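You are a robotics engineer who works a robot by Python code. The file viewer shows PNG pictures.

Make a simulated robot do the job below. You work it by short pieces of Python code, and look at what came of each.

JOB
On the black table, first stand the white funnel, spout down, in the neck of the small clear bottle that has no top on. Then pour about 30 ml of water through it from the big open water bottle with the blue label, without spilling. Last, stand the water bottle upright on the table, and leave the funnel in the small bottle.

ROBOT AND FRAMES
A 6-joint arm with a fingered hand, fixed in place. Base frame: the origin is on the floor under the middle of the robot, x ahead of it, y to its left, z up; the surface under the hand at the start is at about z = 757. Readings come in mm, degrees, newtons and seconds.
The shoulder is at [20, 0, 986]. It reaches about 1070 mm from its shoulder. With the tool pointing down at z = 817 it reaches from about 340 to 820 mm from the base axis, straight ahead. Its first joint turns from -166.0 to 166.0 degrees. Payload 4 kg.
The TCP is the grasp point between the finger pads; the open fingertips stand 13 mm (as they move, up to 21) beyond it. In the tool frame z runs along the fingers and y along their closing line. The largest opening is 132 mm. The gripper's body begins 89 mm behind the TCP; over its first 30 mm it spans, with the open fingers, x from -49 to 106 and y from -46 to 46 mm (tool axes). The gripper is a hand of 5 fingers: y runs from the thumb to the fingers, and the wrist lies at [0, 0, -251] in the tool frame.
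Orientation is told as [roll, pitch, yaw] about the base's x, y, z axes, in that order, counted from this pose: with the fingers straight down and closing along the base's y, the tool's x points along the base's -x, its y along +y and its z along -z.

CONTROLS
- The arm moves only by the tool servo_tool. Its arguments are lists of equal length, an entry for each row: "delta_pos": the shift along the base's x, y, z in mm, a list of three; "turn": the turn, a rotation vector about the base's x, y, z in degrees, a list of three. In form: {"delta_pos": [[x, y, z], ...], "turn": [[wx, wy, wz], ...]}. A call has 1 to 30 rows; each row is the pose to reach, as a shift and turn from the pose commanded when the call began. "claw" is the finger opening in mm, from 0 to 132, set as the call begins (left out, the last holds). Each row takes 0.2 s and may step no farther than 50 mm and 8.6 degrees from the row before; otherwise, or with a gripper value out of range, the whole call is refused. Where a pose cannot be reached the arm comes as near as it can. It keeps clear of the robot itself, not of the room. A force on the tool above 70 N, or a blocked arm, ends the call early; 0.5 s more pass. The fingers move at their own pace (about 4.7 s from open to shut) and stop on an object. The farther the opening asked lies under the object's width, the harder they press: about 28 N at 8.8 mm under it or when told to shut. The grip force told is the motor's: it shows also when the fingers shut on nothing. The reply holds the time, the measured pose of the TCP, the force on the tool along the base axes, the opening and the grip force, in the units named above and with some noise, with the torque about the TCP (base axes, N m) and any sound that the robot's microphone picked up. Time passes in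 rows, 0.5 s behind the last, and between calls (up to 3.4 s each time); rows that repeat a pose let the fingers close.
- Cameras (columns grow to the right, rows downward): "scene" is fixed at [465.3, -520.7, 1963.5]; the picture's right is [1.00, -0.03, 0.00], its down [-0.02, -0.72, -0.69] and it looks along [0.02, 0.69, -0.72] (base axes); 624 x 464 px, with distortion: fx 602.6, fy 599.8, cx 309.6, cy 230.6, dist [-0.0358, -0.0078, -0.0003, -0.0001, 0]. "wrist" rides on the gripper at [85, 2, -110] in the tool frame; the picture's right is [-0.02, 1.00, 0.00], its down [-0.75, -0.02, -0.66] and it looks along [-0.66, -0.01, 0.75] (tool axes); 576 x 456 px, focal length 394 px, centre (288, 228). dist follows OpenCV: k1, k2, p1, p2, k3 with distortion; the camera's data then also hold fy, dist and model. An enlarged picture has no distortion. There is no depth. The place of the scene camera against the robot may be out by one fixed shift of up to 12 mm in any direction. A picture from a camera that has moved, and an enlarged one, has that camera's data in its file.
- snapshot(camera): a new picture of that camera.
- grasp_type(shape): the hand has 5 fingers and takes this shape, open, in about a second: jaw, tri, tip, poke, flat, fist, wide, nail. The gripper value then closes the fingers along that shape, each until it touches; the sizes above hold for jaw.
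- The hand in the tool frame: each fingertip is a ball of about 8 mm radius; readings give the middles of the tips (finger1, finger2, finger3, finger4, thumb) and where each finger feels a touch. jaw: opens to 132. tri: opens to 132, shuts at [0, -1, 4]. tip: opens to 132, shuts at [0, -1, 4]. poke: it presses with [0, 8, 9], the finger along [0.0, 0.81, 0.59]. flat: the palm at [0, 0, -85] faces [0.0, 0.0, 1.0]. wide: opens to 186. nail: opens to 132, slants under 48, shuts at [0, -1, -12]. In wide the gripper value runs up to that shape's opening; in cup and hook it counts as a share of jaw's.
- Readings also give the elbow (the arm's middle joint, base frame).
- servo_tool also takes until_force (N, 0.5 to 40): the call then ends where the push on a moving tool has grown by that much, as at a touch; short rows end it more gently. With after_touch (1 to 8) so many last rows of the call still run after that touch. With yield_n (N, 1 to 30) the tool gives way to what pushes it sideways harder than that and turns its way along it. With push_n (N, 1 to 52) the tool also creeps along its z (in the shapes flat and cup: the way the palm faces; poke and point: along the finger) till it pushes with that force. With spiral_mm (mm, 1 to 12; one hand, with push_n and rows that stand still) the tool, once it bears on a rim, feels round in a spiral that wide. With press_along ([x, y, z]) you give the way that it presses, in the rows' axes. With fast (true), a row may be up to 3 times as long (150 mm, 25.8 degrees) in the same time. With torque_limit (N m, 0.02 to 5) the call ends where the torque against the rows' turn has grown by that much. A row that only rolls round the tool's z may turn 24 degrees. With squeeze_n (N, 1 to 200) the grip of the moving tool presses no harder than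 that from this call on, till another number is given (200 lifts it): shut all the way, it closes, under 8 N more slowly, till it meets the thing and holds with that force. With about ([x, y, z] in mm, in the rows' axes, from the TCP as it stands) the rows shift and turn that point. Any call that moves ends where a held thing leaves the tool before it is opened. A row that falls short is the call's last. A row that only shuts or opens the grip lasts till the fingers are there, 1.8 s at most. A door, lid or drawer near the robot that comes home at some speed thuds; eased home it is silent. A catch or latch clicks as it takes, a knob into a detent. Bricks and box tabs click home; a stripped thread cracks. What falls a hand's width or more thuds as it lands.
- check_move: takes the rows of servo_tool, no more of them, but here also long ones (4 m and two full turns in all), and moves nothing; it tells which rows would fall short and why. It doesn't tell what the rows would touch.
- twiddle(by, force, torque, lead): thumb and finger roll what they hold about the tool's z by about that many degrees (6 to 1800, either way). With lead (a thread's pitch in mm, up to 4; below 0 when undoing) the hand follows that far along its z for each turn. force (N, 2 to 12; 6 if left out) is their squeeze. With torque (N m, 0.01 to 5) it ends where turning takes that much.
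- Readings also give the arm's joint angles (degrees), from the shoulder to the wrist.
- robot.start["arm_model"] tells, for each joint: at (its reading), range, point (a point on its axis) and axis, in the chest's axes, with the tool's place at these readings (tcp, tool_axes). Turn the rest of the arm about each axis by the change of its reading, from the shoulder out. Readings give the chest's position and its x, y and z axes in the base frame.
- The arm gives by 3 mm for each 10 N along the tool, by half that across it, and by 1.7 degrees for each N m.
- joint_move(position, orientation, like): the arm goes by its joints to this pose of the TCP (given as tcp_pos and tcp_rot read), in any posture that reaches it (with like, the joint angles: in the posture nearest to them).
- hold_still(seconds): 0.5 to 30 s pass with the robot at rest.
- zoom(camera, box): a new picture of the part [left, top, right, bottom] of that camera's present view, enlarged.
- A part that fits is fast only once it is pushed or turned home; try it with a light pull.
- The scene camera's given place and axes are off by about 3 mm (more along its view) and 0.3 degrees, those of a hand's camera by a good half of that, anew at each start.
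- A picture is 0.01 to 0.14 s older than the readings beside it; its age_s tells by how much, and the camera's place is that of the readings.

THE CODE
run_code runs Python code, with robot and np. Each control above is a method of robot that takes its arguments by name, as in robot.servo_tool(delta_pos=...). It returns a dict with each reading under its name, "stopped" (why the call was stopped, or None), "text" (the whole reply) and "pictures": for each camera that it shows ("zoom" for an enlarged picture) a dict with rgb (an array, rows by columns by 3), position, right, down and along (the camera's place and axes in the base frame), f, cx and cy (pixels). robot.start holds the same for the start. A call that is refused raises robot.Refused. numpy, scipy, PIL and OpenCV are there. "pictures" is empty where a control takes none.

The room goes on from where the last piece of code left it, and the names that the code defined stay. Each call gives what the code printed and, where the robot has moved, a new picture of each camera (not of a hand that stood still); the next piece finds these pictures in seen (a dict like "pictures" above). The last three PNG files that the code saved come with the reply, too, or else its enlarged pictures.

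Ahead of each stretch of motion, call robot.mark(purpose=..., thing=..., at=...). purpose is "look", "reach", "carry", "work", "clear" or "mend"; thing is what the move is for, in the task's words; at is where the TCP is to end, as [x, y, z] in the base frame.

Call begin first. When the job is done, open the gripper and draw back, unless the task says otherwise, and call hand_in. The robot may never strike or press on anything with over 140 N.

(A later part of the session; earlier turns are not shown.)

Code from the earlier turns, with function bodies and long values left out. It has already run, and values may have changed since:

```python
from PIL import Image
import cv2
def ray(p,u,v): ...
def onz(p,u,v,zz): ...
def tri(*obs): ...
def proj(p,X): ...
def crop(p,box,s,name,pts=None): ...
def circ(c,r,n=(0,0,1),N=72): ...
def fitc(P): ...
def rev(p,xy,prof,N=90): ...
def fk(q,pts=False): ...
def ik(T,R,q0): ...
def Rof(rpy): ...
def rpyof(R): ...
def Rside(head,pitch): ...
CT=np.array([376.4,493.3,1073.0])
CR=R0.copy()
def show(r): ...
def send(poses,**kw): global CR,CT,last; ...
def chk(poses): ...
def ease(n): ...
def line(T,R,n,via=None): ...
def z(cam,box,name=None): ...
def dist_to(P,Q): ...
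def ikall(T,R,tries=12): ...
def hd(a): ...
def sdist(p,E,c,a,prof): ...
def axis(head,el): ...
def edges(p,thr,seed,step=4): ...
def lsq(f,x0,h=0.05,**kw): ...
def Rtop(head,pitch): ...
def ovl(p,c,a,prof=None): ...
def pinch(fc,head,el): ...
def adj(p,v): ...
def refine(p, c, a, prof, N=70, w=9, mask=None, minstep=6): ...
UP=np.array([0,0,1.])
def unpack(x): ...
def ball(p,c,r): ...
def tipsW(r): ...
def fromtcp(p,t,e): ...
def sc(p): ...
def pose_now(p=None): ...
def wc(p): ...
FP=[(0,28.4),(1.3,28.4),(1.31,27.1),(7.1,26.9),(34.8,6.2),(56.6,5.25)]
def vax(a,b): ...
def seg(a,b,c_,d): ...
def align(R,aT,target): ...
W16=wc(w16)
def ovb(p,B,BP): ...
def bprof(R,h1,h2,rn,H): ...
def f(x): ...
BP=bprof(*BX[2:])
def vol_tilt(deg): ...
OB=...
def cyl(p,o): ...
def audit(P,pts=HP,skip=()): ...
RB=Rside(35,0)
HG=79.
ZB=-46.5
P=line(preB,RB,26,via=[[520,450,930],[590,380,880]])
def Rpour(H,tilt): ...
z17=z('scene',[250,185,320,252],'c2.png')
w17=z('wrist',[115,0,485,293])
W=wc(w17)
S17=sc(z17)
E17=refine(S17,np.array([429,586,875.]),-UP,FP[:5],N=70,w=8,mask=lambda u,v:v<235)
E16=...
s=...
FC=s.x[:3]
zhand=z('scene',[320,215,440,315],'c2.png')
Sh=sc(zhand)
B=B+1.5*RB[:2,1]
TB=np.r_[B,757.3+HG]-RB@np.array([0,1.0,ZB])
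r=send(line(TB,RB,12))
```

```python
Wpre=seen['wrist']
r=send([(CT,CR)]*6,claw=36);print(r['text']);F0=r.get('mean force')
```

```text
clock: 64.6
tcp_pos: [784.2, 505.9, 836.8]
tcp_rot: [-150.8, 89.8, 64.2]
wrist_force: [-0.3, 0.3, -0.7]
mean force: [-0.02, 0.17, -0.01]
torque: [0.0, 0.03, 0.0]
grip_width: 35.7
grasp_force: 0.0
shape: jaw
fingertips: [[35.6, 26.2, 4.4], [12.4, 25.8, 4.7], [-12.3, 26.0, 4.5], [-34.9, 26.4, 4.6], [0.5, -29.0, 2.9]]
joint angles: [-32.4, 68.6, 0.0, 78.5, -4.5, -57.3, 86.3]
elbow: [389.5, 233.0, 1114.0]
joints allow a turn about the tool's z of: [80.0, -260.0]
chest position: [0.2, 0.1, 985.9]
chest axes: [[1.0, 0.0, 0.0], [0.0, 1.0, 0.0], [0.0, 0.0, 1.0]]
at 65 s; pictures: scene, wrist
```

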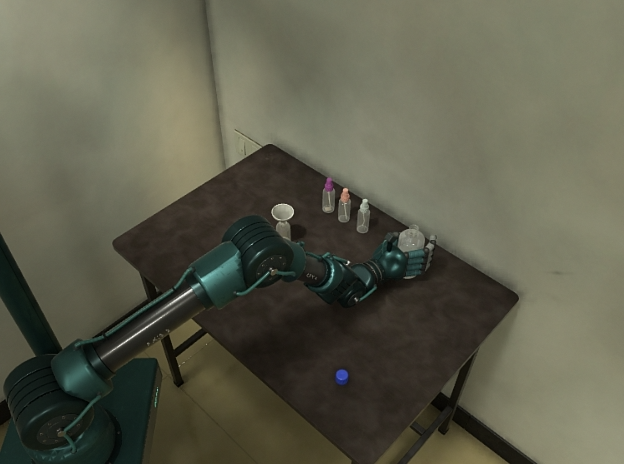

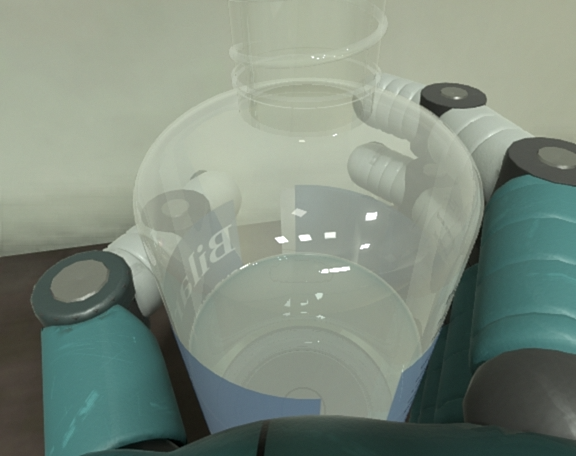

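```python
r=send([(CT,CR)]*5,claw=0,squeeze_n=14);show(r)
z19=z('scene',[355,205,465,300],'c2.png')
```

```text
clock: 66.8
tcp_pos: [784.4, 506.0, 836.8]
tcp_rot: [-147.8, 89.8, 67.1]
wrist_force: [0.2, 0.0, -0.1]
mean force: [0.22, -0.09, 0.05]
torque: [0.02, -0.01, 0.01]
grip_width: 17.8
grasp_force: 14.4
shape: jaw
fingertips: [[34.6, 14.3, 3.5], [12.5, 14.1, 3.3], [-11.8, 13.8, 4.1], [-35.7, 14.2, 3.4], [-1.0, -16.8, 0.9]]
touch: [[35.0, 30.8, -57.3], [11.2, 30.8, -56.8], [-11.7, 30.5, -57.1], [-35.0, 31.5, -56.7], [0.1, -24.0, -26.7]]
joint angles: [-32.4, 68.6, 0.0, 78.5, -4.5, -57.2, 86.3]
elbow: [389.5, 233.0, 1114.0]
joints allow a turn about the tool's z of: [80.0, -260.0]
chest position: [0.2, 0.1, 985.9]
chest axes: [[1.0, 0.0, 0.0], [0.0, 1.0, 0.0], [0.0, 0.0, 1.0]]
at 67 s; pictures: scene, wrist, c2.png
```

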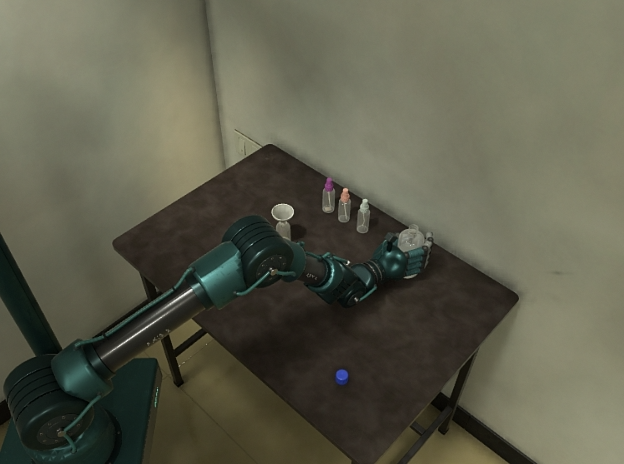

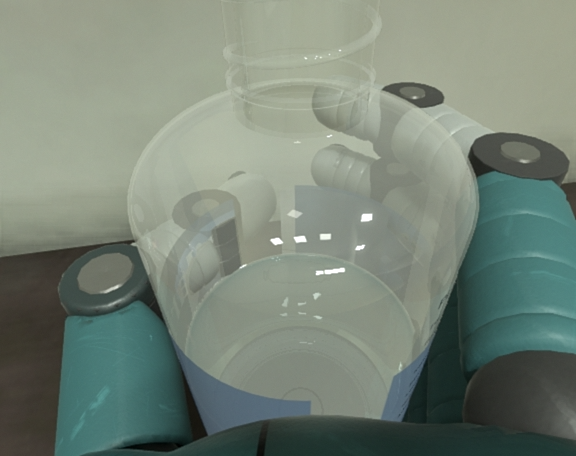

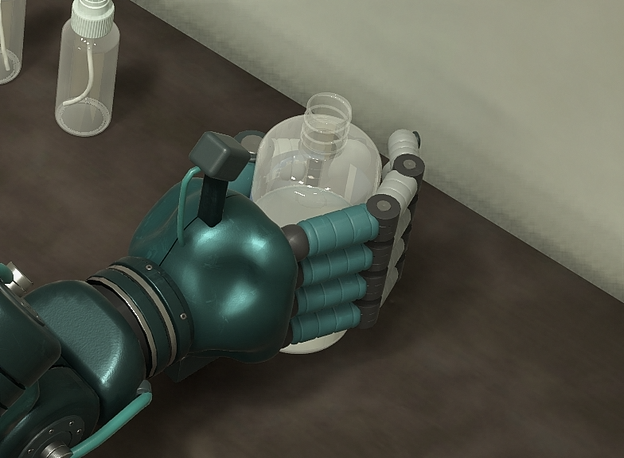

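```python
Wg0=seen['wrist']
robot.mark(purpose='carry',thing='big open water bottle with the blue label',at=[372,668,893])
r=send(line(CT+[0,0,35]-12*CR[:,2],CR,6));Wg1=r['pictures'].get('wrist')
r=robot.hold_still(seconds=2.0);show(r)
```

```text
clock: 70.3
tcp_pos: [774.9, 499.6, 870.3]
tcp_rot: [-163.5, 89.6, 51.4]
wrist_force: [0.2, -0.7, -1.9]
mean force: [0.11, 0.03, -2.22]
torque: [0.07, -0.1, 0.01]
grip_width: 17.8
grasp_force: 13.7
shape: jaw
fingertips: [[34.6, 14.3, 3.5], [12.5, 14.1, 3.3], [-11.8, 13.8, 4.1], [-35.7, 14.2, 3.4], [-1.0, -16.8, 0.9]]
touch: [[35.2, 30.6, -57.4], [11.0, 31.0, -56.6], [-11.9, 30.4, -56.9], [-35.4, 31.6, -56.8], [-0.3, -24.1, -27.4]]
joint angles: [-32.3, 64.1, 0.0, 83.0, -4.9, -57.4, 86.0]
elbow: [379.1, 226.5, 1147.2]
chest position: [0.2, 0.1, 985.9]
chest axes: [[1.0, 0.0, 0.0], [0.0, 1.0, 0.0], [0.0, 0.0, 1.0]]
at 70 s; pictures: scene, wrist
```

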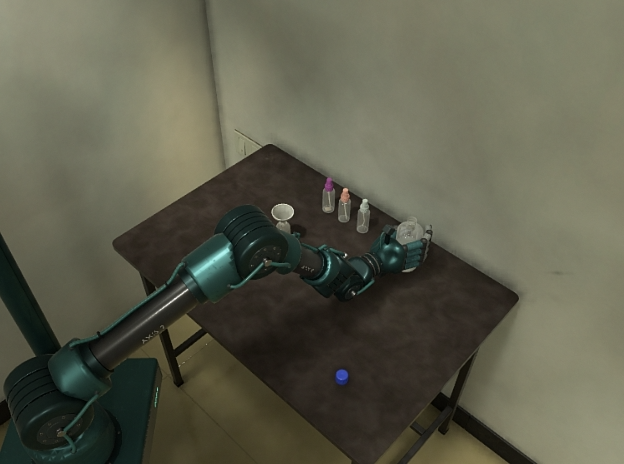

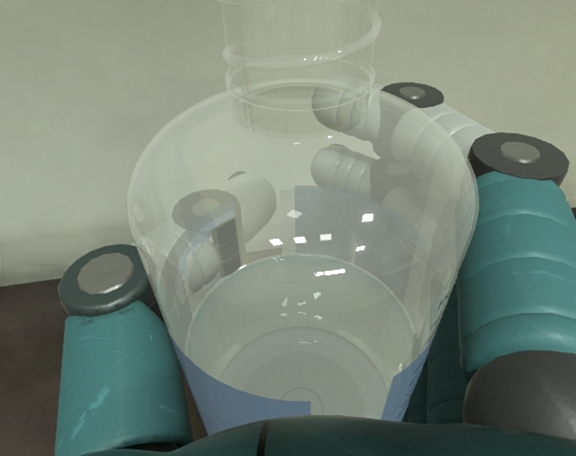

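```python
HPO=61;pd=hd(HPO-90)
lipT=np.array([81.6,10.8,ZB])
def ppose(tilt,back,up):
    R=Rpour(HPO,tilt);return FC-back*pd+[0,0,up]-R@lipT,R
BPT=[[x,0,ZB,32] for x in np.linspace(-47,20,4)]+[[x,27.6*np.cos(a),ZB+27.6*np.sin(a),5] for x in (-75,44) for a in np.linspace(0,6.28,12)]+[[x,0,ZB,12] for x in (55,65,75)]
HP2=np.array(BPT+[[35,14,4,9],[-35,14,4,9],[35,46,-44,11],[-35,46,-44,11],[0,-46,-44,14],[0,0,-115,52],[95,0,-118,20],[-58,0,-120,16],[0,0,-180,36],[0,0,-251,50]],float)
T70,R70=ppose(70,11,18)
n=30;ctrl=[CT,np.array([720,500,1010.]),np.array([480,620,1030.]),np.array([330,690,1030.]),T70+[-10,6,70],T70];P=[]
for s_ in ease(n):
    Z=list(ctrl)
    while len(Z)>1: Z=[a*(1-s_)+b*s_ for a,b in zip(Z,Z[1:])]
    P.append([Z[0],35+(HPO-35)*min(1,s_/0.8)])
k=np.clip((np.arange(1,n+1)-10)/20,0,1);tl=70*k*k*(3-2*k)
P=[(t,Rpour(np.degrees(np.arctan2(t[1],t[0]-20))*1.0+(1.5*(1-s_)+(HPO-np.degrees(np.arctan2(T70[1],T70[0]-20)))*s_),a)) for (t,h),a,s_ in zip(P,tl,ease(n))]
for (t,R),a in zip(P,tl): print(t.round(0),round(a),min(round(cyl(t+R@p[:3],OB['funnel'])-p[3]) for p in HP2))
audit(P,HP2,skip=('water',));print(chk(P))
```

```text
[775. 498. 874.] 0 191
[772. 498. 880.] 0 190
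[766. 499. 890.] 0 188
[758. 501. 902.] 0 185
[746. 505. 917.] 0 180
[730. 510. 932.] 0 175
[709. 518. 947.] 0 165
[684. 528. 961.] 0 149
[655. 540. 974.] 0 132
[623. 554. 985.] 0 115
[589. 569. 994.] 1 85
[ 554.  585. 1001.] 2 60
[ 520.  600. 1004.] 4 50
[ 488.  616. 1006.] 7 48
[ 458.  629. 1004.] 11 43
[ 432.  642. 1000.] 15 38
[411. 652. 993.] 20 37
[394. 660. 984.] 25 47
[382. 666. 974.] 30 41
[373. 669. 962.] 35 41
[368. 672. 950.] 40 44
[366. 673. 937.] 45 42
[366. 673. 925.] 50 26
[366. 672. 913.] 55 11
[368. 671. 902.] 59 2
[369. 671. 893.] 63 1
[370. 670. 886.] 66 1
[371. 670. 880.] 68 2
[372. 669. 877.] 69 2
[372. 669. 876.] 70 2
{'funnel': 1, 's1': 127, 's2': 108, 's3': 80, 'blue': 149, 'pink': 75, 'table': 36} 
qmin [-69.  40.   0.  84.  -5. -77.  86.] qmax [-32.  64.   0. 116.  36. -57. 195.] maxstep 8.5
every row is in reach
fingertips at the last pose, as now bent (base frame): [[407.0, 655.0, 875.0], [388.0, 666.0, 867.0], [368.0, 677.0, 859.0], [349.0, 687.0, 851.0], [367.0, 673.0, 891.0]]
at 70 s; pictures: scene, wrist
```

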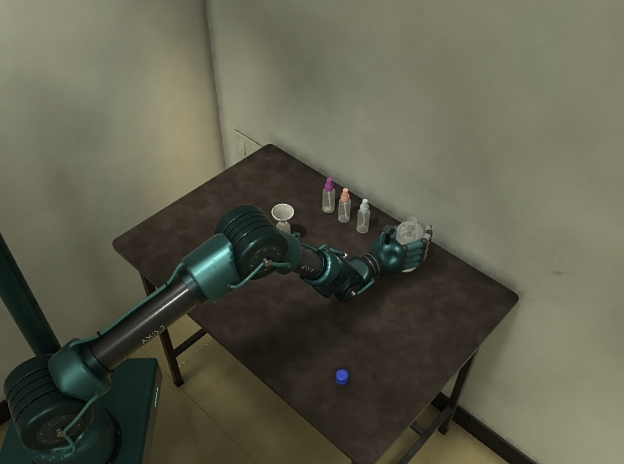

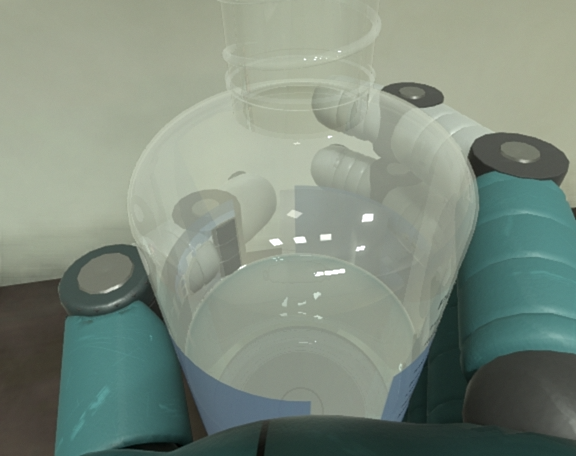

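```python
HPO=64.5;pd=hd(HPO-90)
hp_=np.r_[np.linspace(0,120,13),np.linspace(121,131,11),np.linspace(133,160.6,10)];rp_=np.interp(hp_,*np.array(BP).T);rp_[hp_>131]=11.8
BPT=[[h-HG,r_*np.cos(a),ZB+r_*np.sin(a),0] for h,r_ in zip(hp_,rp_) for a in np.arange(12)*np.pi/6]
HP2=np.array(BPT+[[35,14,4,9],[-35,14,4,9],[35,46,-44,11],[-35,46,-44,11],[0,-46,-44,14],[0,0,-115,52],[95,0,-118,20],[-58,0,-120,16],[0,0,-180,36],[0,0,-251,50]],float)
OB['funnel']=(FC[0],FC[1],28.5,FC[2])
def clr(t,R): return min(round(cyl(t+R@p[:3],OB['funnel'])-p[3],1) for p in HP2)
for a in [(68,10,32),(78,8,16),(82,7,12),(86,7,11),(88,7,10)]: print(a,clr(*ppose(*a)),ik(*ppose(*a),[-55,50,0,120,-30,-60,140])[0].round(0))
T70,R70=ppose(68,10,32)
ctrl=[CT,np.array([720,500,1010.]),np.array([480,620,1030.]),np.array([330,690,1020.]),T70+[-10,6,60],T70];TT_=[]
for s_ in ease(n):
    Z=list(ctrl)
    while len(Z)>1: Z=[a*(1-s_)+b*s_ for a,b in zip(Z,Z[1:])]
    TT_.append(Z[0])
az=lambda t:np.degrees(np.arctan2(t[1],t[0]-20));tl=68*k*k*(3-2*k)
P=[(t,Rpour(az(t)+(35-az(CT))*(1-s_)+(HPO-az(T70))*s_,a)) for t,a,s_ in zip(TT_,tl,ease(n))]
print([clr(*p) for p in P]);audit(P,HP2,skip=('water',));print(chk(P))
```

```text
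(68, 10, 32) 0.6 [-54.  56.   0. 114. -47. -76. 111.]
(78, 8, 16) 6.8 [-54.  56.   0. 114. -48. -76. 121.]
(82, 7, 12) 7.7 [-54.  56.   0. 114. -48. -76. 125.]
(86, 7, 11) 8.5 [-54.  55.   0. 114. -45. -76. 132.]
(88, 7, 10) 8.3 [-54.  55.   0. 115. -44. -75. 135.]
[np.float64(190.9), np.float64(189.7), np.float64(187.7), np.float64(184.8), np.float64(181.1), np.float64(176.5), np.float64(166.1), np.float64(150.2), np.float64(133.1), np.float64(116.5), np.float64(89.3), np.float64(62.2), np.float64(49.8), np.float64(47.9), np.float64(43.0), np.float64(38.1), np.float64(37.7), np.float64(46.4), np.float64(41.7), np.float64(41.5), np.float64(44.2), np.float64(47.5), np.float64(32.4), np.float64(18.7), np.float64(7.3), np.float64(0.7), np.float64(0.3), np.float64(0.4), np.float64(0.5), np.float64(0.6)]
{'funnel': 0, 's1': 130, 's2': 111, 's3': 84, 'blue': 149, 'pink': 86, 'table': 37} 
qmin [-58.  40.   0.  84. -47. -76.  84.] qmax [-32.  64.   0. 116.  -5. -57. 114.] maxstep 4.3
every row is in reach
fingertips at the last pose, as now bent (base frame): [[404.0, 653.0, 887.0], [385.0, 662.0, 879.0], [365.0, 672.0, 870.0], [345.0, 681.0, 861.0], [363.0, 669.0, 902.0]]
at 70 s; pictures: scene, wrist
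```

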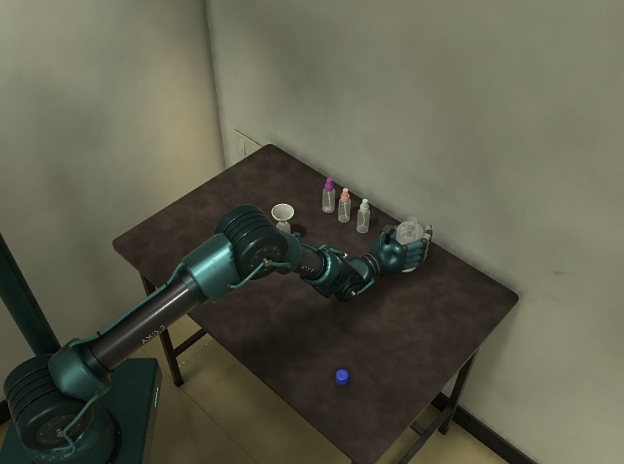

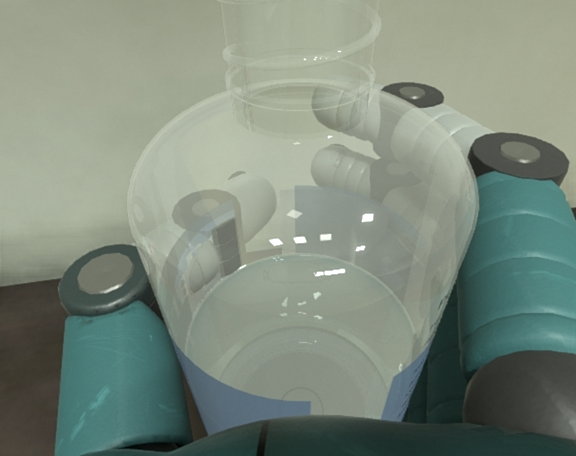

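```python
T70,R70=ppose(70,27,26)
ctrl=[CT,np.array([720,500,1010.]),np.array([480,620,1025.]),np.array([320,695,1015.]),T70+[-10,6,55],T70];TT_=[]
for s_ in ease(n):
    Z=list(ctrl)
    while len(Z)>1: Z=[a*(1-s_)+b*s_ for a,b in zip(Z,Z[1:])]
    TT_.append(Z[0])
tl=70*k*k*(3-2*k)
P=[(t,Rpour(az(t)+(35-az(CT))*(1-s_)+(HPO-az(T70))*s_,a)) for t,a,s_ in zip(TT_,tl,ease(n))]
cl=[float(clr(*p)) for p in P];print(cl);audit(P,HP2,skip=('water',));c=chk(P);print(c)
if min(cl)>15 and c.startswith('every row'):
    Pcarry=[(CT.copy(),CR.copy())]+P
    robot.mark(purpose='carry',thing='big open water bottle with the blue label',at=T70.tolist())
    r=send(P);show(r)
    z20=z('scene',[205,170,320,255],'c2.png')
```

```text
[190.8, 189.6, 187.5, 184.5, 180.6, 175.7, 165.4, 148.9, 131.3, 113.8, 86.1, 57.7, 46.2, 43.0, 38.4, 33.2, 40.9, 44.3, 45.6, 51.0, 57.9, 46.1, 34.0, 24.6, 19.4, 18.5, 18.7, 19.0, 19.2, 19.3]
{'funnel': 19, 's1': 128, 's2': 110, 's3': 83, 'blue': 149, 'pink': 93, 'table': 37} 
qmin [-62.  41.   0.  84. -31. -78.  85.] qmax [-32.  64.   0. 116.  -5. -57. 131.] maxstep 4.5
every row is in reach
fingertips at the last pose, as now bent (base frame): [[388.0, 660.0, 883.0], [368.0, 670.0, 875.0], [348.0, 679.0, 867.0], [329.0, 689.0, 859.0], [348.0, 676.0, 899.0]]
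clock: 76.8
tcp_pos: [351.0, 672.9, 884.6]
tcp_rot: [-90.0, 19.8, 154.5]
wrist_force: [0.0, 0.3, -2.2]
torque: [0.05, -0.08, 0.02]
grip_width: 17.6
grasp_force: 14.3
shape: jaw
fingertips: [[35.6, 13.2, 3.5], [12.5, 14.1, 3.3], [-11.8, 13.8, 4.1], [-35.7, 14.2, 3.4], [-0.1, -15.6, 1.4]]
touch: [[35.7, 30.6, -56.4], [11.2, 31.6, -56.9], [-12.1, 30.7, -57.3], [-35.4, 31.0, -57.0], [0.0, -24.5, -27.3]]
joint angles: [-58.9, 54.3, 0.0, 115.0, -28.1, -77.9, 132.5]
elbow: [222.8, 334.3, 1219.0]
joints allow a turn about the tool's z of: [50.0, -330.0]
chest position: [0.2, 0.1, 985.9]
chest axes: [[1.0, 0.0, 0.0], [0.0, 1.0, 0.0], [0.0, 0.0, 1.0]]
at 77 s; pictures: scene, wrist, c2.png
```

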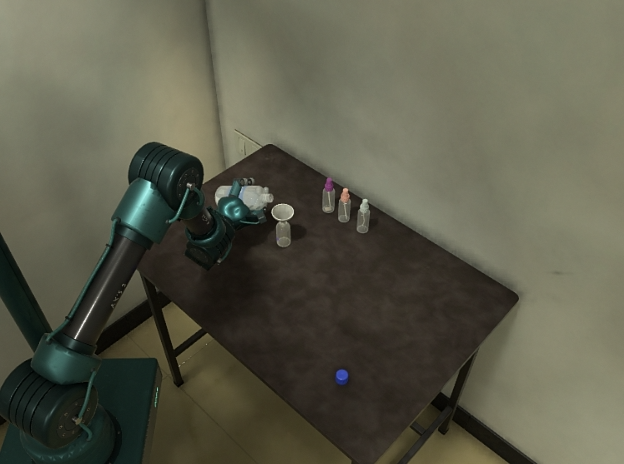

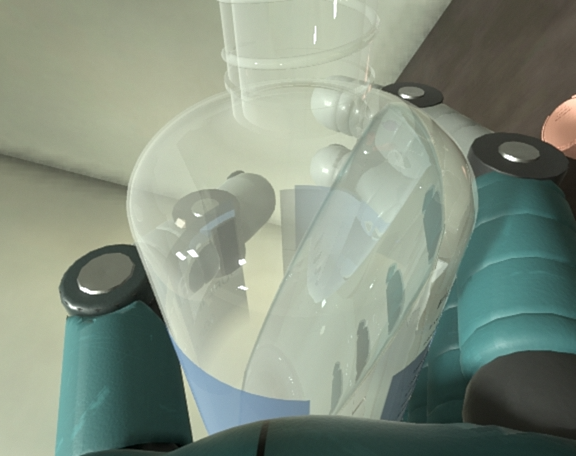

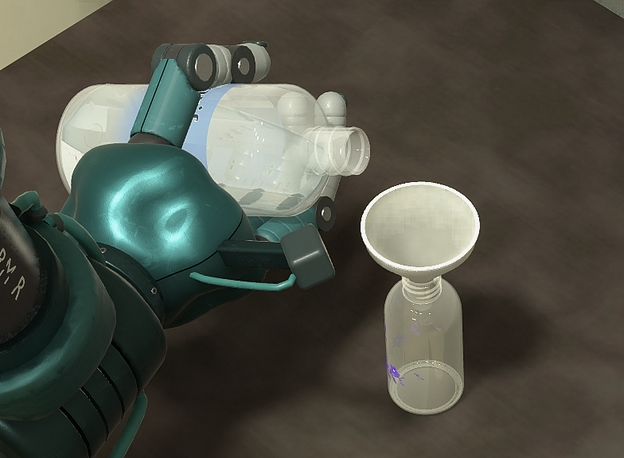

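```python
BOX=[235,180,335,254]
z21=z('scene',BOX);S=sc(z21);t,R=pose_now(seen['wrist']);W=wc(seen['wrist'])
def ovH(p,t,R,prof): return np.vstack([proj(p,circ(t+R@np.array([h-HG,0,ZB]),r_,R[:,0],N=50)) for h,r_ in prof])
SB=np.array([429.3,585.8])
def ovS(p,prof): return np.vstack([proj(p,circ([SB[0],SB[1],757.3+h],r_,N=50)) for h,r_ in prof])
crop(z21,(100,20,400,270),4,'c1.png',[(ovH(S,t,R,[(160.6,10.8),(131,10.8),(120,31.6)]),(255,0,0)),(proj(S,circ(FC,28.4)),(0,0,255))])
crop(z21,(240,250,370,430),6,'c2.png',[(ovS(S,[(1,14.5),(4,18.7),(31,18),(55,18.7)]),(255,0,0))])
crop(seen['wrist'],(100,0,500,440),2,'c3.png',[(ovH(W,t,R,[(160.6,10.8),(145,10.8),(131,10.8),(120,31.6),(90,31.6)]),(255,0,0))])
```

```text
at 77 s; pictures: c1.png, c2.png, c3.png
```

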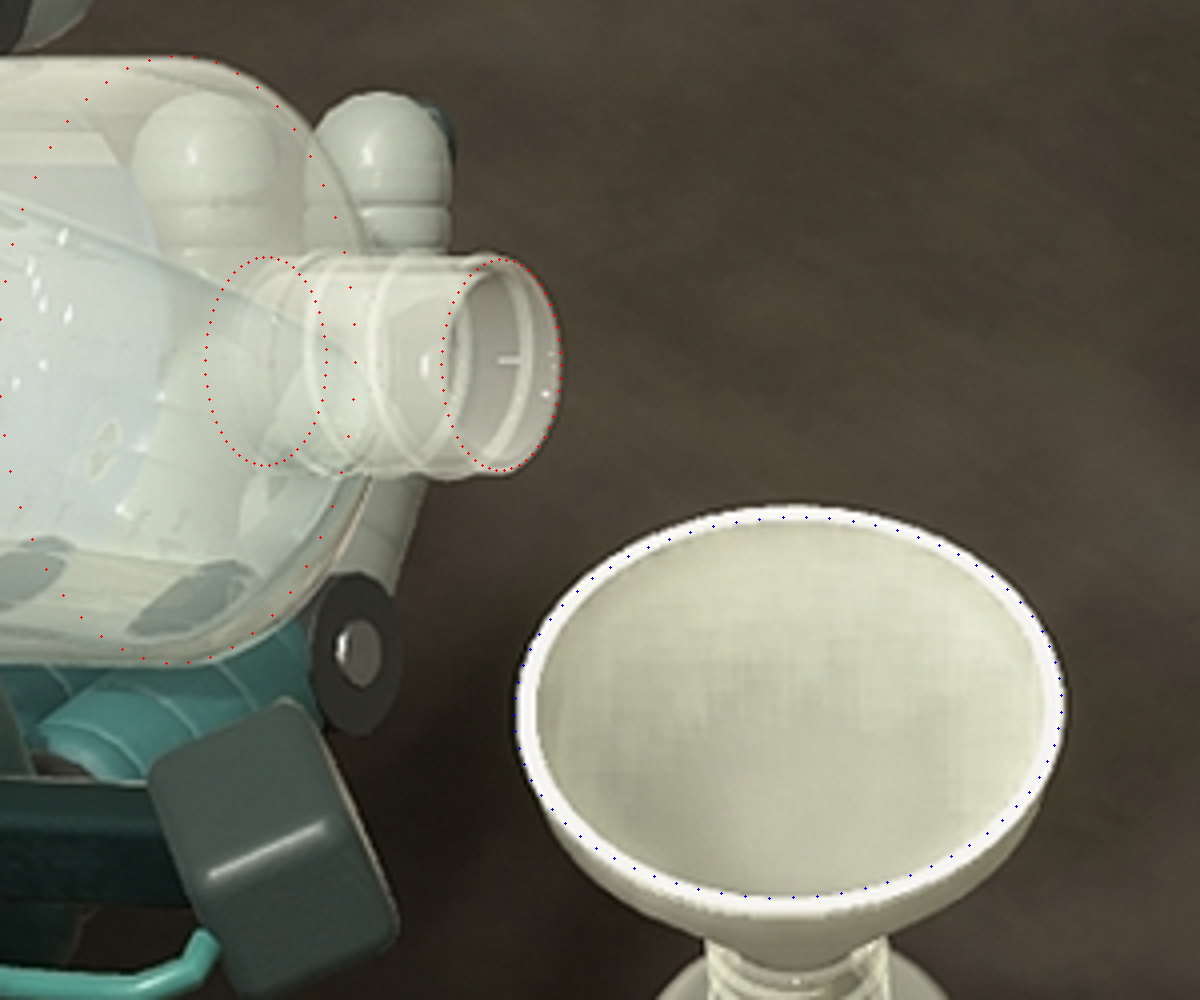

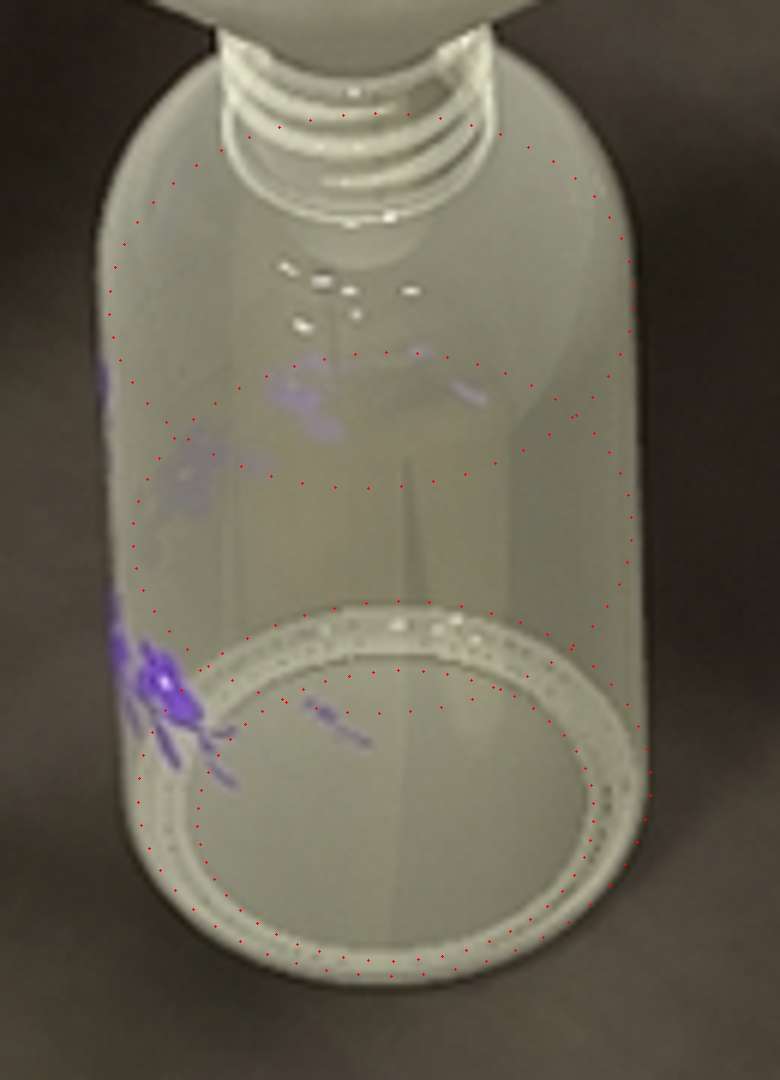

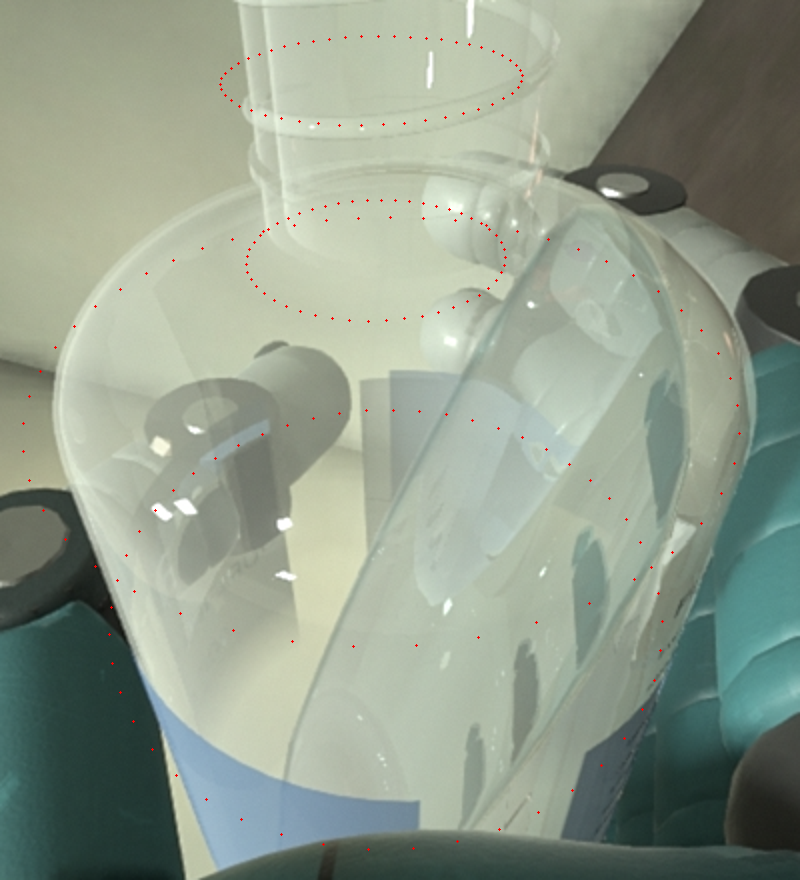

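```python
lipT=np.array([81.6,11.6,ZB]);HP2[:len(BPT),1]+=0.8
PP=np.array([70,27,25.2])
def pour_to(tgt,n,**kw):
    global PP
    tgt=np.array(tgt,float);P=[ppose(*(PP+(tgt-PP)*s_)) for s_ in ease(n)]
    c=min(clr(*p) for p in P);assert c>4.5,c
    r=send(P,**kw);PP=tgt;print('clear',c,'t',r['clock'],r['tcp_rot'],r['wrist_force'],r.get('heard'));return r
robot.mark(purpose='work',thing='big open water bottle with the blue label',at=ppose(85,7,11)[0].tolist())
r=pour_to([79,10,17],9)
z22=z('scene',BOX,'c2.png')
```

```text
clear 9.7 t 79.1 [-90.0, 11.2, 154.5] [0.0, -0.2, -2.5] None
at 80 s; pictures: scene, wrist, c2.png
```

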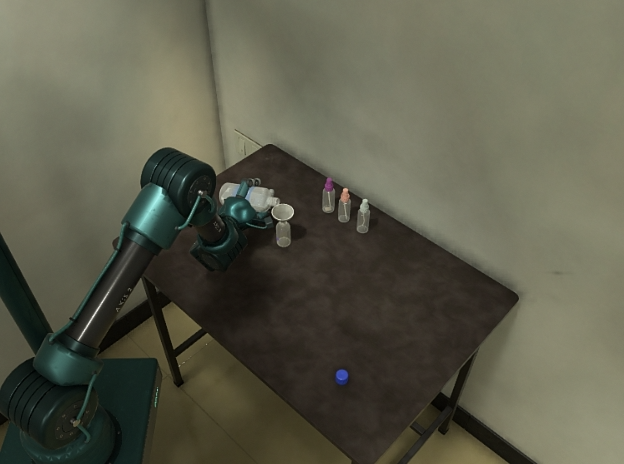

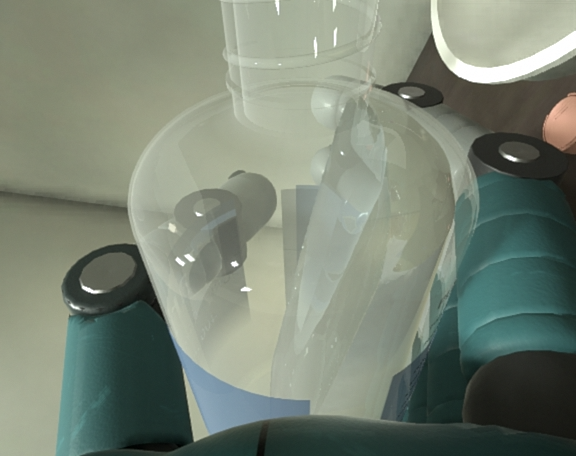

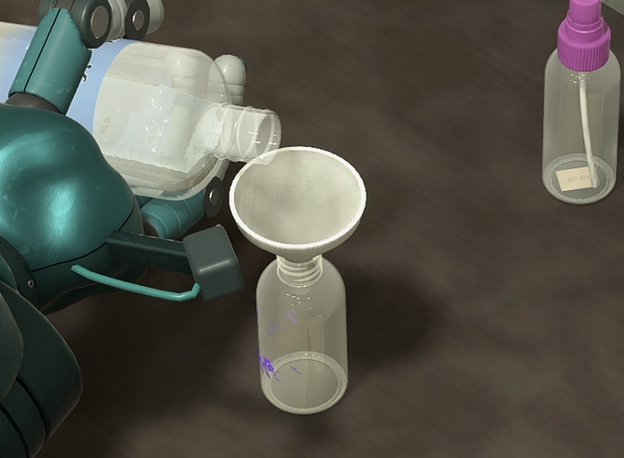

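```python
W=wc(seen['wrist']);Er=np.array([(431,10),(433,40),(447,68),(470,79),(505,83),(545,77)],float)
print('rim residual px',dist_to(Er,proj(W,circ(FC,28.4,N=200))),[round(float(np.linalg.norm(onz(W,*e,FC[2])[:2]-FC[:2])),1) for e in Er])
r=pour_to([83,6.5,12],7)
r=robot.hold_still(seconds=0.7)
z23=z('scene',BOX,'c2.png');crop(z23,(190,90,400,430),3,'c1.png')
```

```text
rim residual px [2.68 2.45 1.99 8.16 1.78 9.27] [29.4, 29.1, 28.1, 27.4, 28.2, 29.6]
clear 7.4 t 81.7 [-89.9, 7.3, 154.1] [-0.5, 0.4, -1.4] None
at 83 s; pictures: scene, wrist, c2.png, c1.png
```

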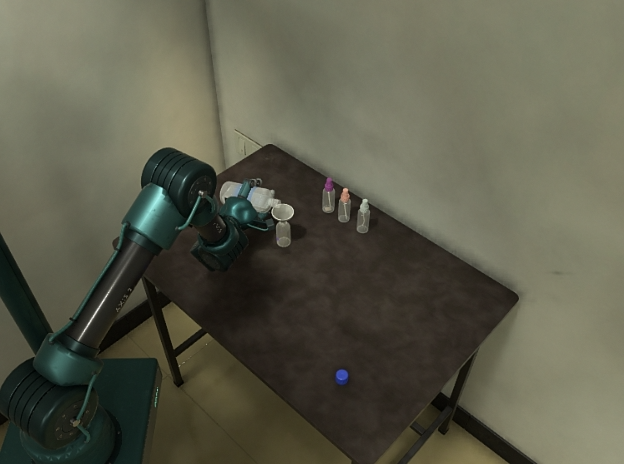

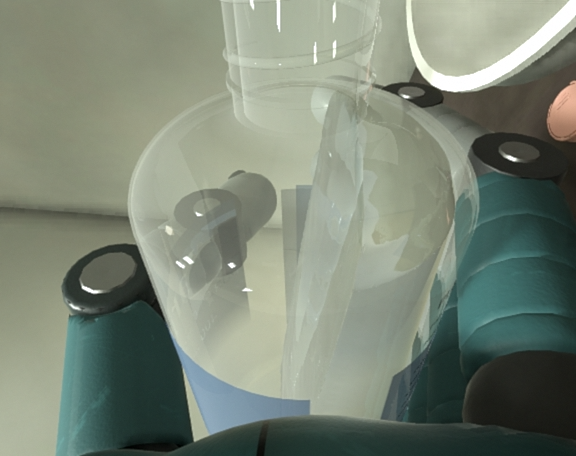

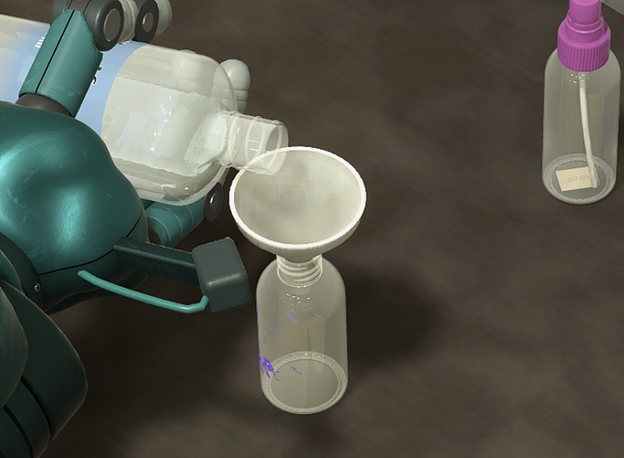

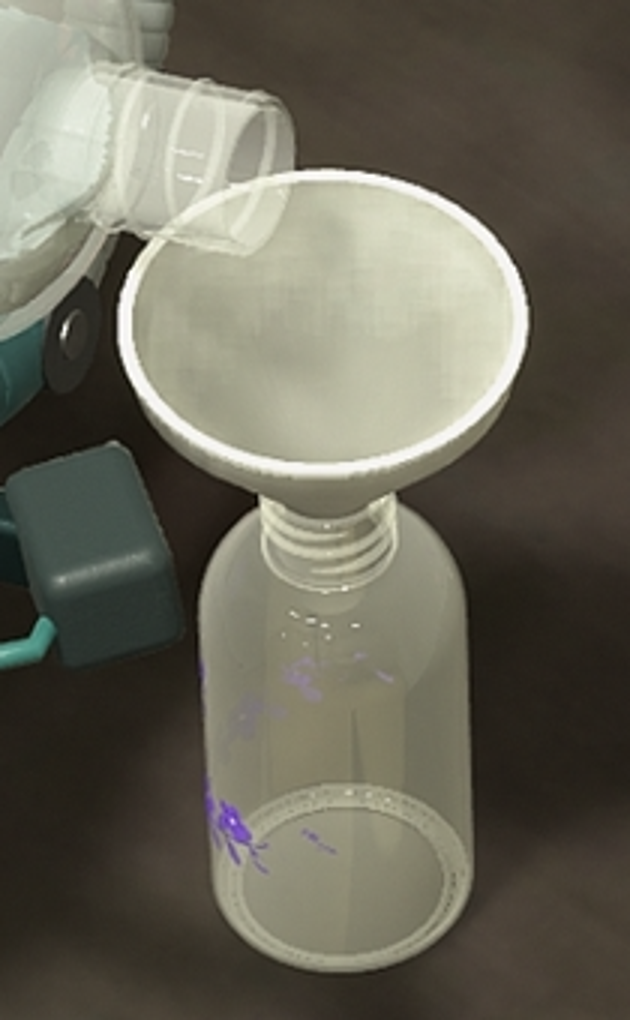

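```python
def look(name=None):
    p=z('scene',BOX)
    if name: crop(p,(190,90,400,430),3,name)
    return p
def strip(ps,name,box=(215,110,385,425),s=2):
    ims=[np.array(Image.fromarray(p['rgb']).crop(box).resize(((box[2]-box[0])*s,(box[3]-box[1])*s),Image.BICUBIC)) for p in ps]
    Image.fromarray(np.hstack(ims)).save(name)
r=pour_to([84.7,6.5,11],3);a=look()
r=robot.hold_still(seconds=0.6);b=look();print(r['text'])
strip([a,b],'c1.png')
```

```text
clear 7.5 t 83.7 [-89.8, 5.4, 154.4] [-0.8, 0.6, -2.5] None
clock: 84.6
tcp_pos: [367.6, 665.2, 891.0]
tcp_rot: [-89.8, 5.4, 154.4]
wrist_force: [-0.6, 0.4, -2.8]
mean force: [0.03, -0.27, -2.24]
torque: [0.03, -0.07, -0.01]
grip_width: 16.4
grasp_force: 13.7
shape: jaw
fingertips: [[35.6, 13.2, 3.5], [12.5, 14.1, 3.3], [-11.8, 13.8, 4.1], [-35.7, 14.2, 3.4], [-0.1, -15.6, 1.4]]
touch: [[35.5, 30.8, -55.6], [11.7, 31.0, -55.7], [-10.7, 30.8, -56.9], [-35.1, 30.5, -57.3], [-0.2, -24.9, -28.1]]
joint angles: [-54.9, 54.9, 0.0, 114.5, -41.6, -75.7, 133.9]
elbow: [246.8, 322.5, 1212.9]
chest position: [0.2, 0.1, 985.9]
chest axes: [[1.0, 0.0, 0.0], [0.0, 1.0, 0.0], [0.0, 0.0, 1.0]]
at 85 s; pictures: scene, wrist, c1.png
```

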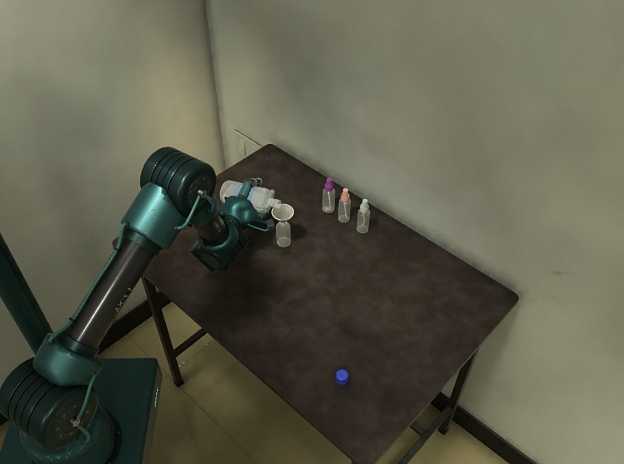

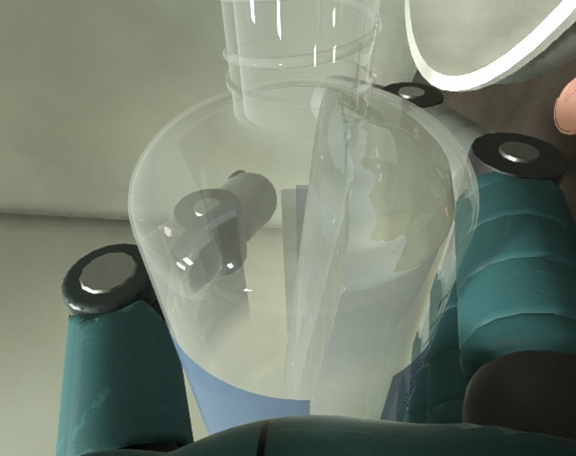

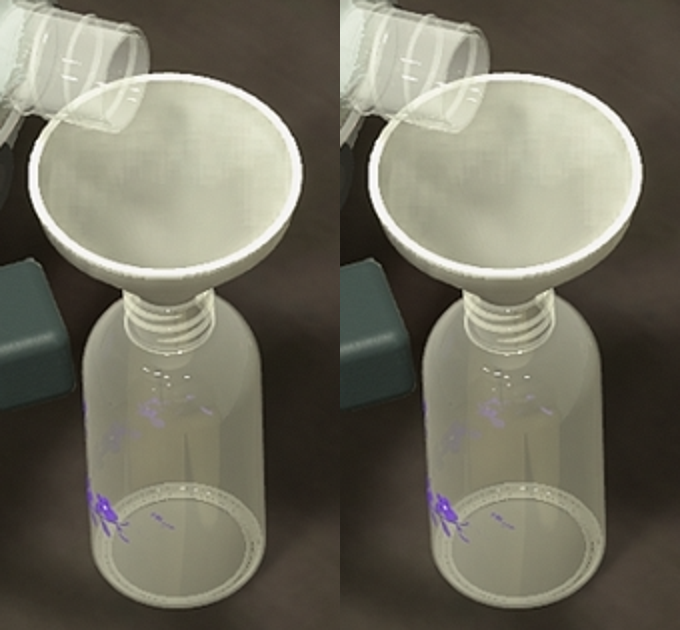

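```python
ref=b
r=pour_to([86,6.5,10.5],3);a=look()
r=robot.hold_still(seconds=0.6);b=look();print(r['mean force'],r.get('heard'))
strip([a,b],'c1.png')
```

```text
clear 7.8 t 85.6 [-90.2, 4.1, 154.4] [0.6, 0.3, -2.9] None
[-0.24, -0.22, -2.04] None
at 87 s; pictures: scene, wrist, c1.png
```

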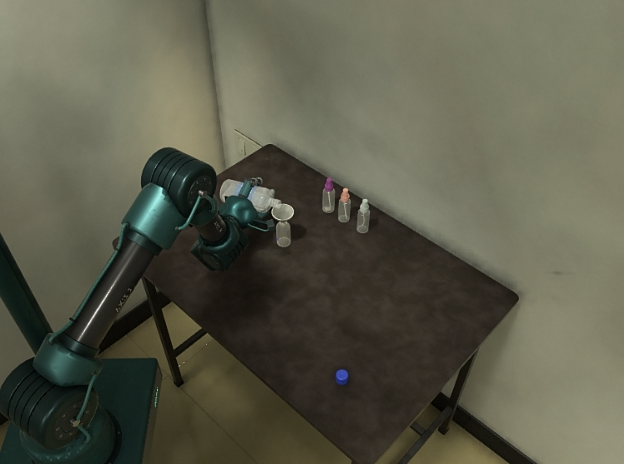

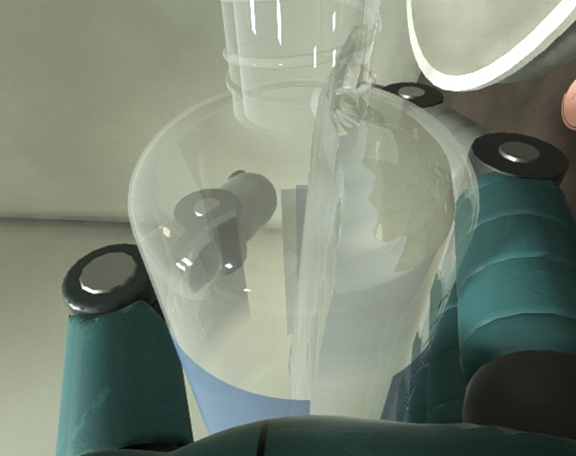

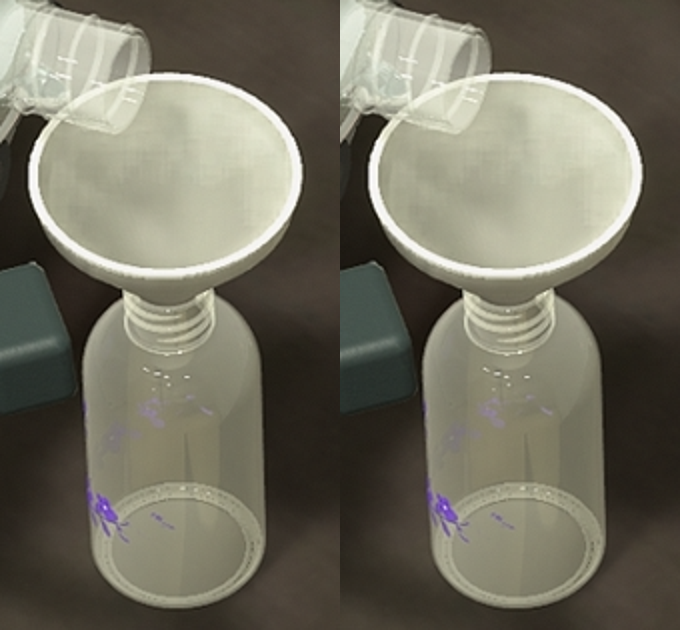

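```python
r=pour_to([87.3,6.5,10],3);a=look()
r=robot.hold_still(seconds=0.6);b=look();print(r['mean force'],r.get('heard'))
strip([a,b],'c1.png')
```

```text
clear 8.0 t 87.6 [-89.9, 2.9, 154.3] [-0.5, -0.1, -1.4] None
[-0.22, -0.29, -1.91] None
at 89 s; pictures: scene, wrist, c1.png
```

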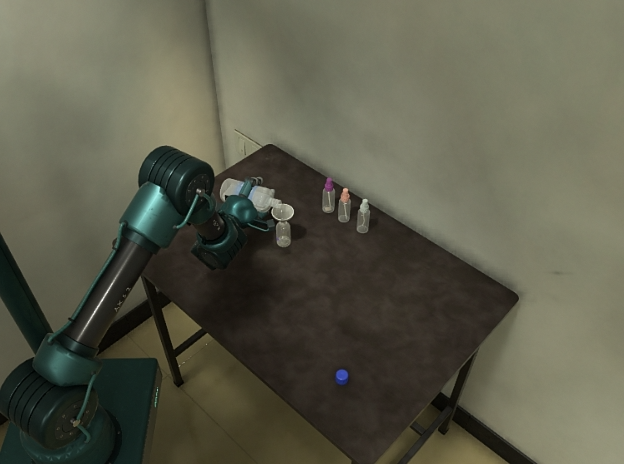

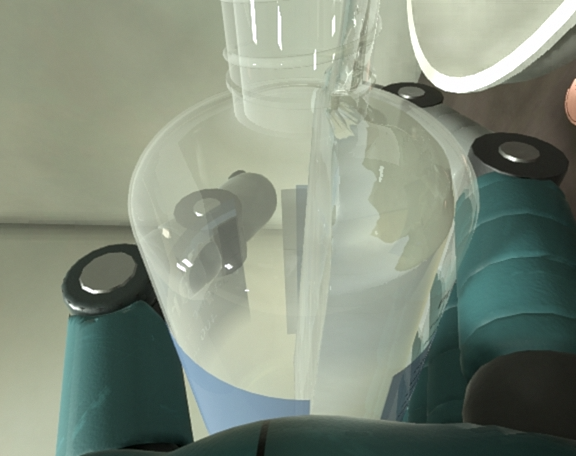

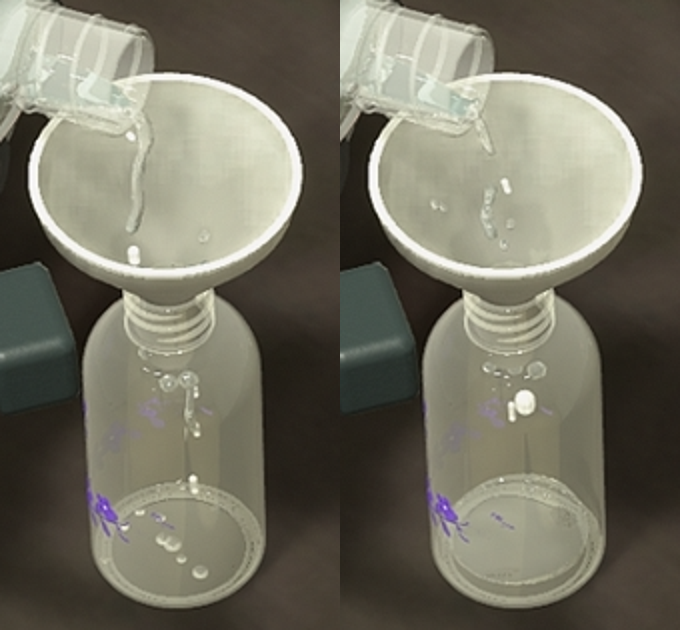

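```python
SB=np.array([428.85,585.6])
def lvl_pic(ps,name,hs=(5,10,15,20,25,30,35),s=5,box=(245,270,360,425)):
    ims=[]
    for p in ps:
        a=np.array(Image.fromarray(p['rgb']).crop(box).resize(((box[2]-box[0])*s,(box[3]-box[1])*s),Image.BICUBIC)).astype(float)
        a=np.clip((a-80)*2.4,0,255).astype(np.uint8).copy()
        for h in hs:
            for dy,col,dx in ((-18.2,(255,0,0),30),(18.2,(0,0,255),-60)):
                u,v=proj(sc(p),[SB[0],SB[1]+dy,757.3+h])[0];u=int((u+.5-box[0])*s);v=int((v+.5-box[1])*s)
                cv2.line(a,(u+dx//3-6,v),(u+dx//3+6,v),col,1);cv2.putText(a,str(h),(u+dx,v+4),0,0.4,col,1)
        ims.append(a)
    Image.fromarray(np.hstack(ims)).save(name)
c=look()
r=robot.hold_still(seconds=1.0);d=look();print(r['clock'])
lvl_pic([b,c,d],'c1.png');strip([c,d],'c2.png')
```

```text
94.2
at 95 s; pictures: scene, wrist, c1.png, c2.png
```

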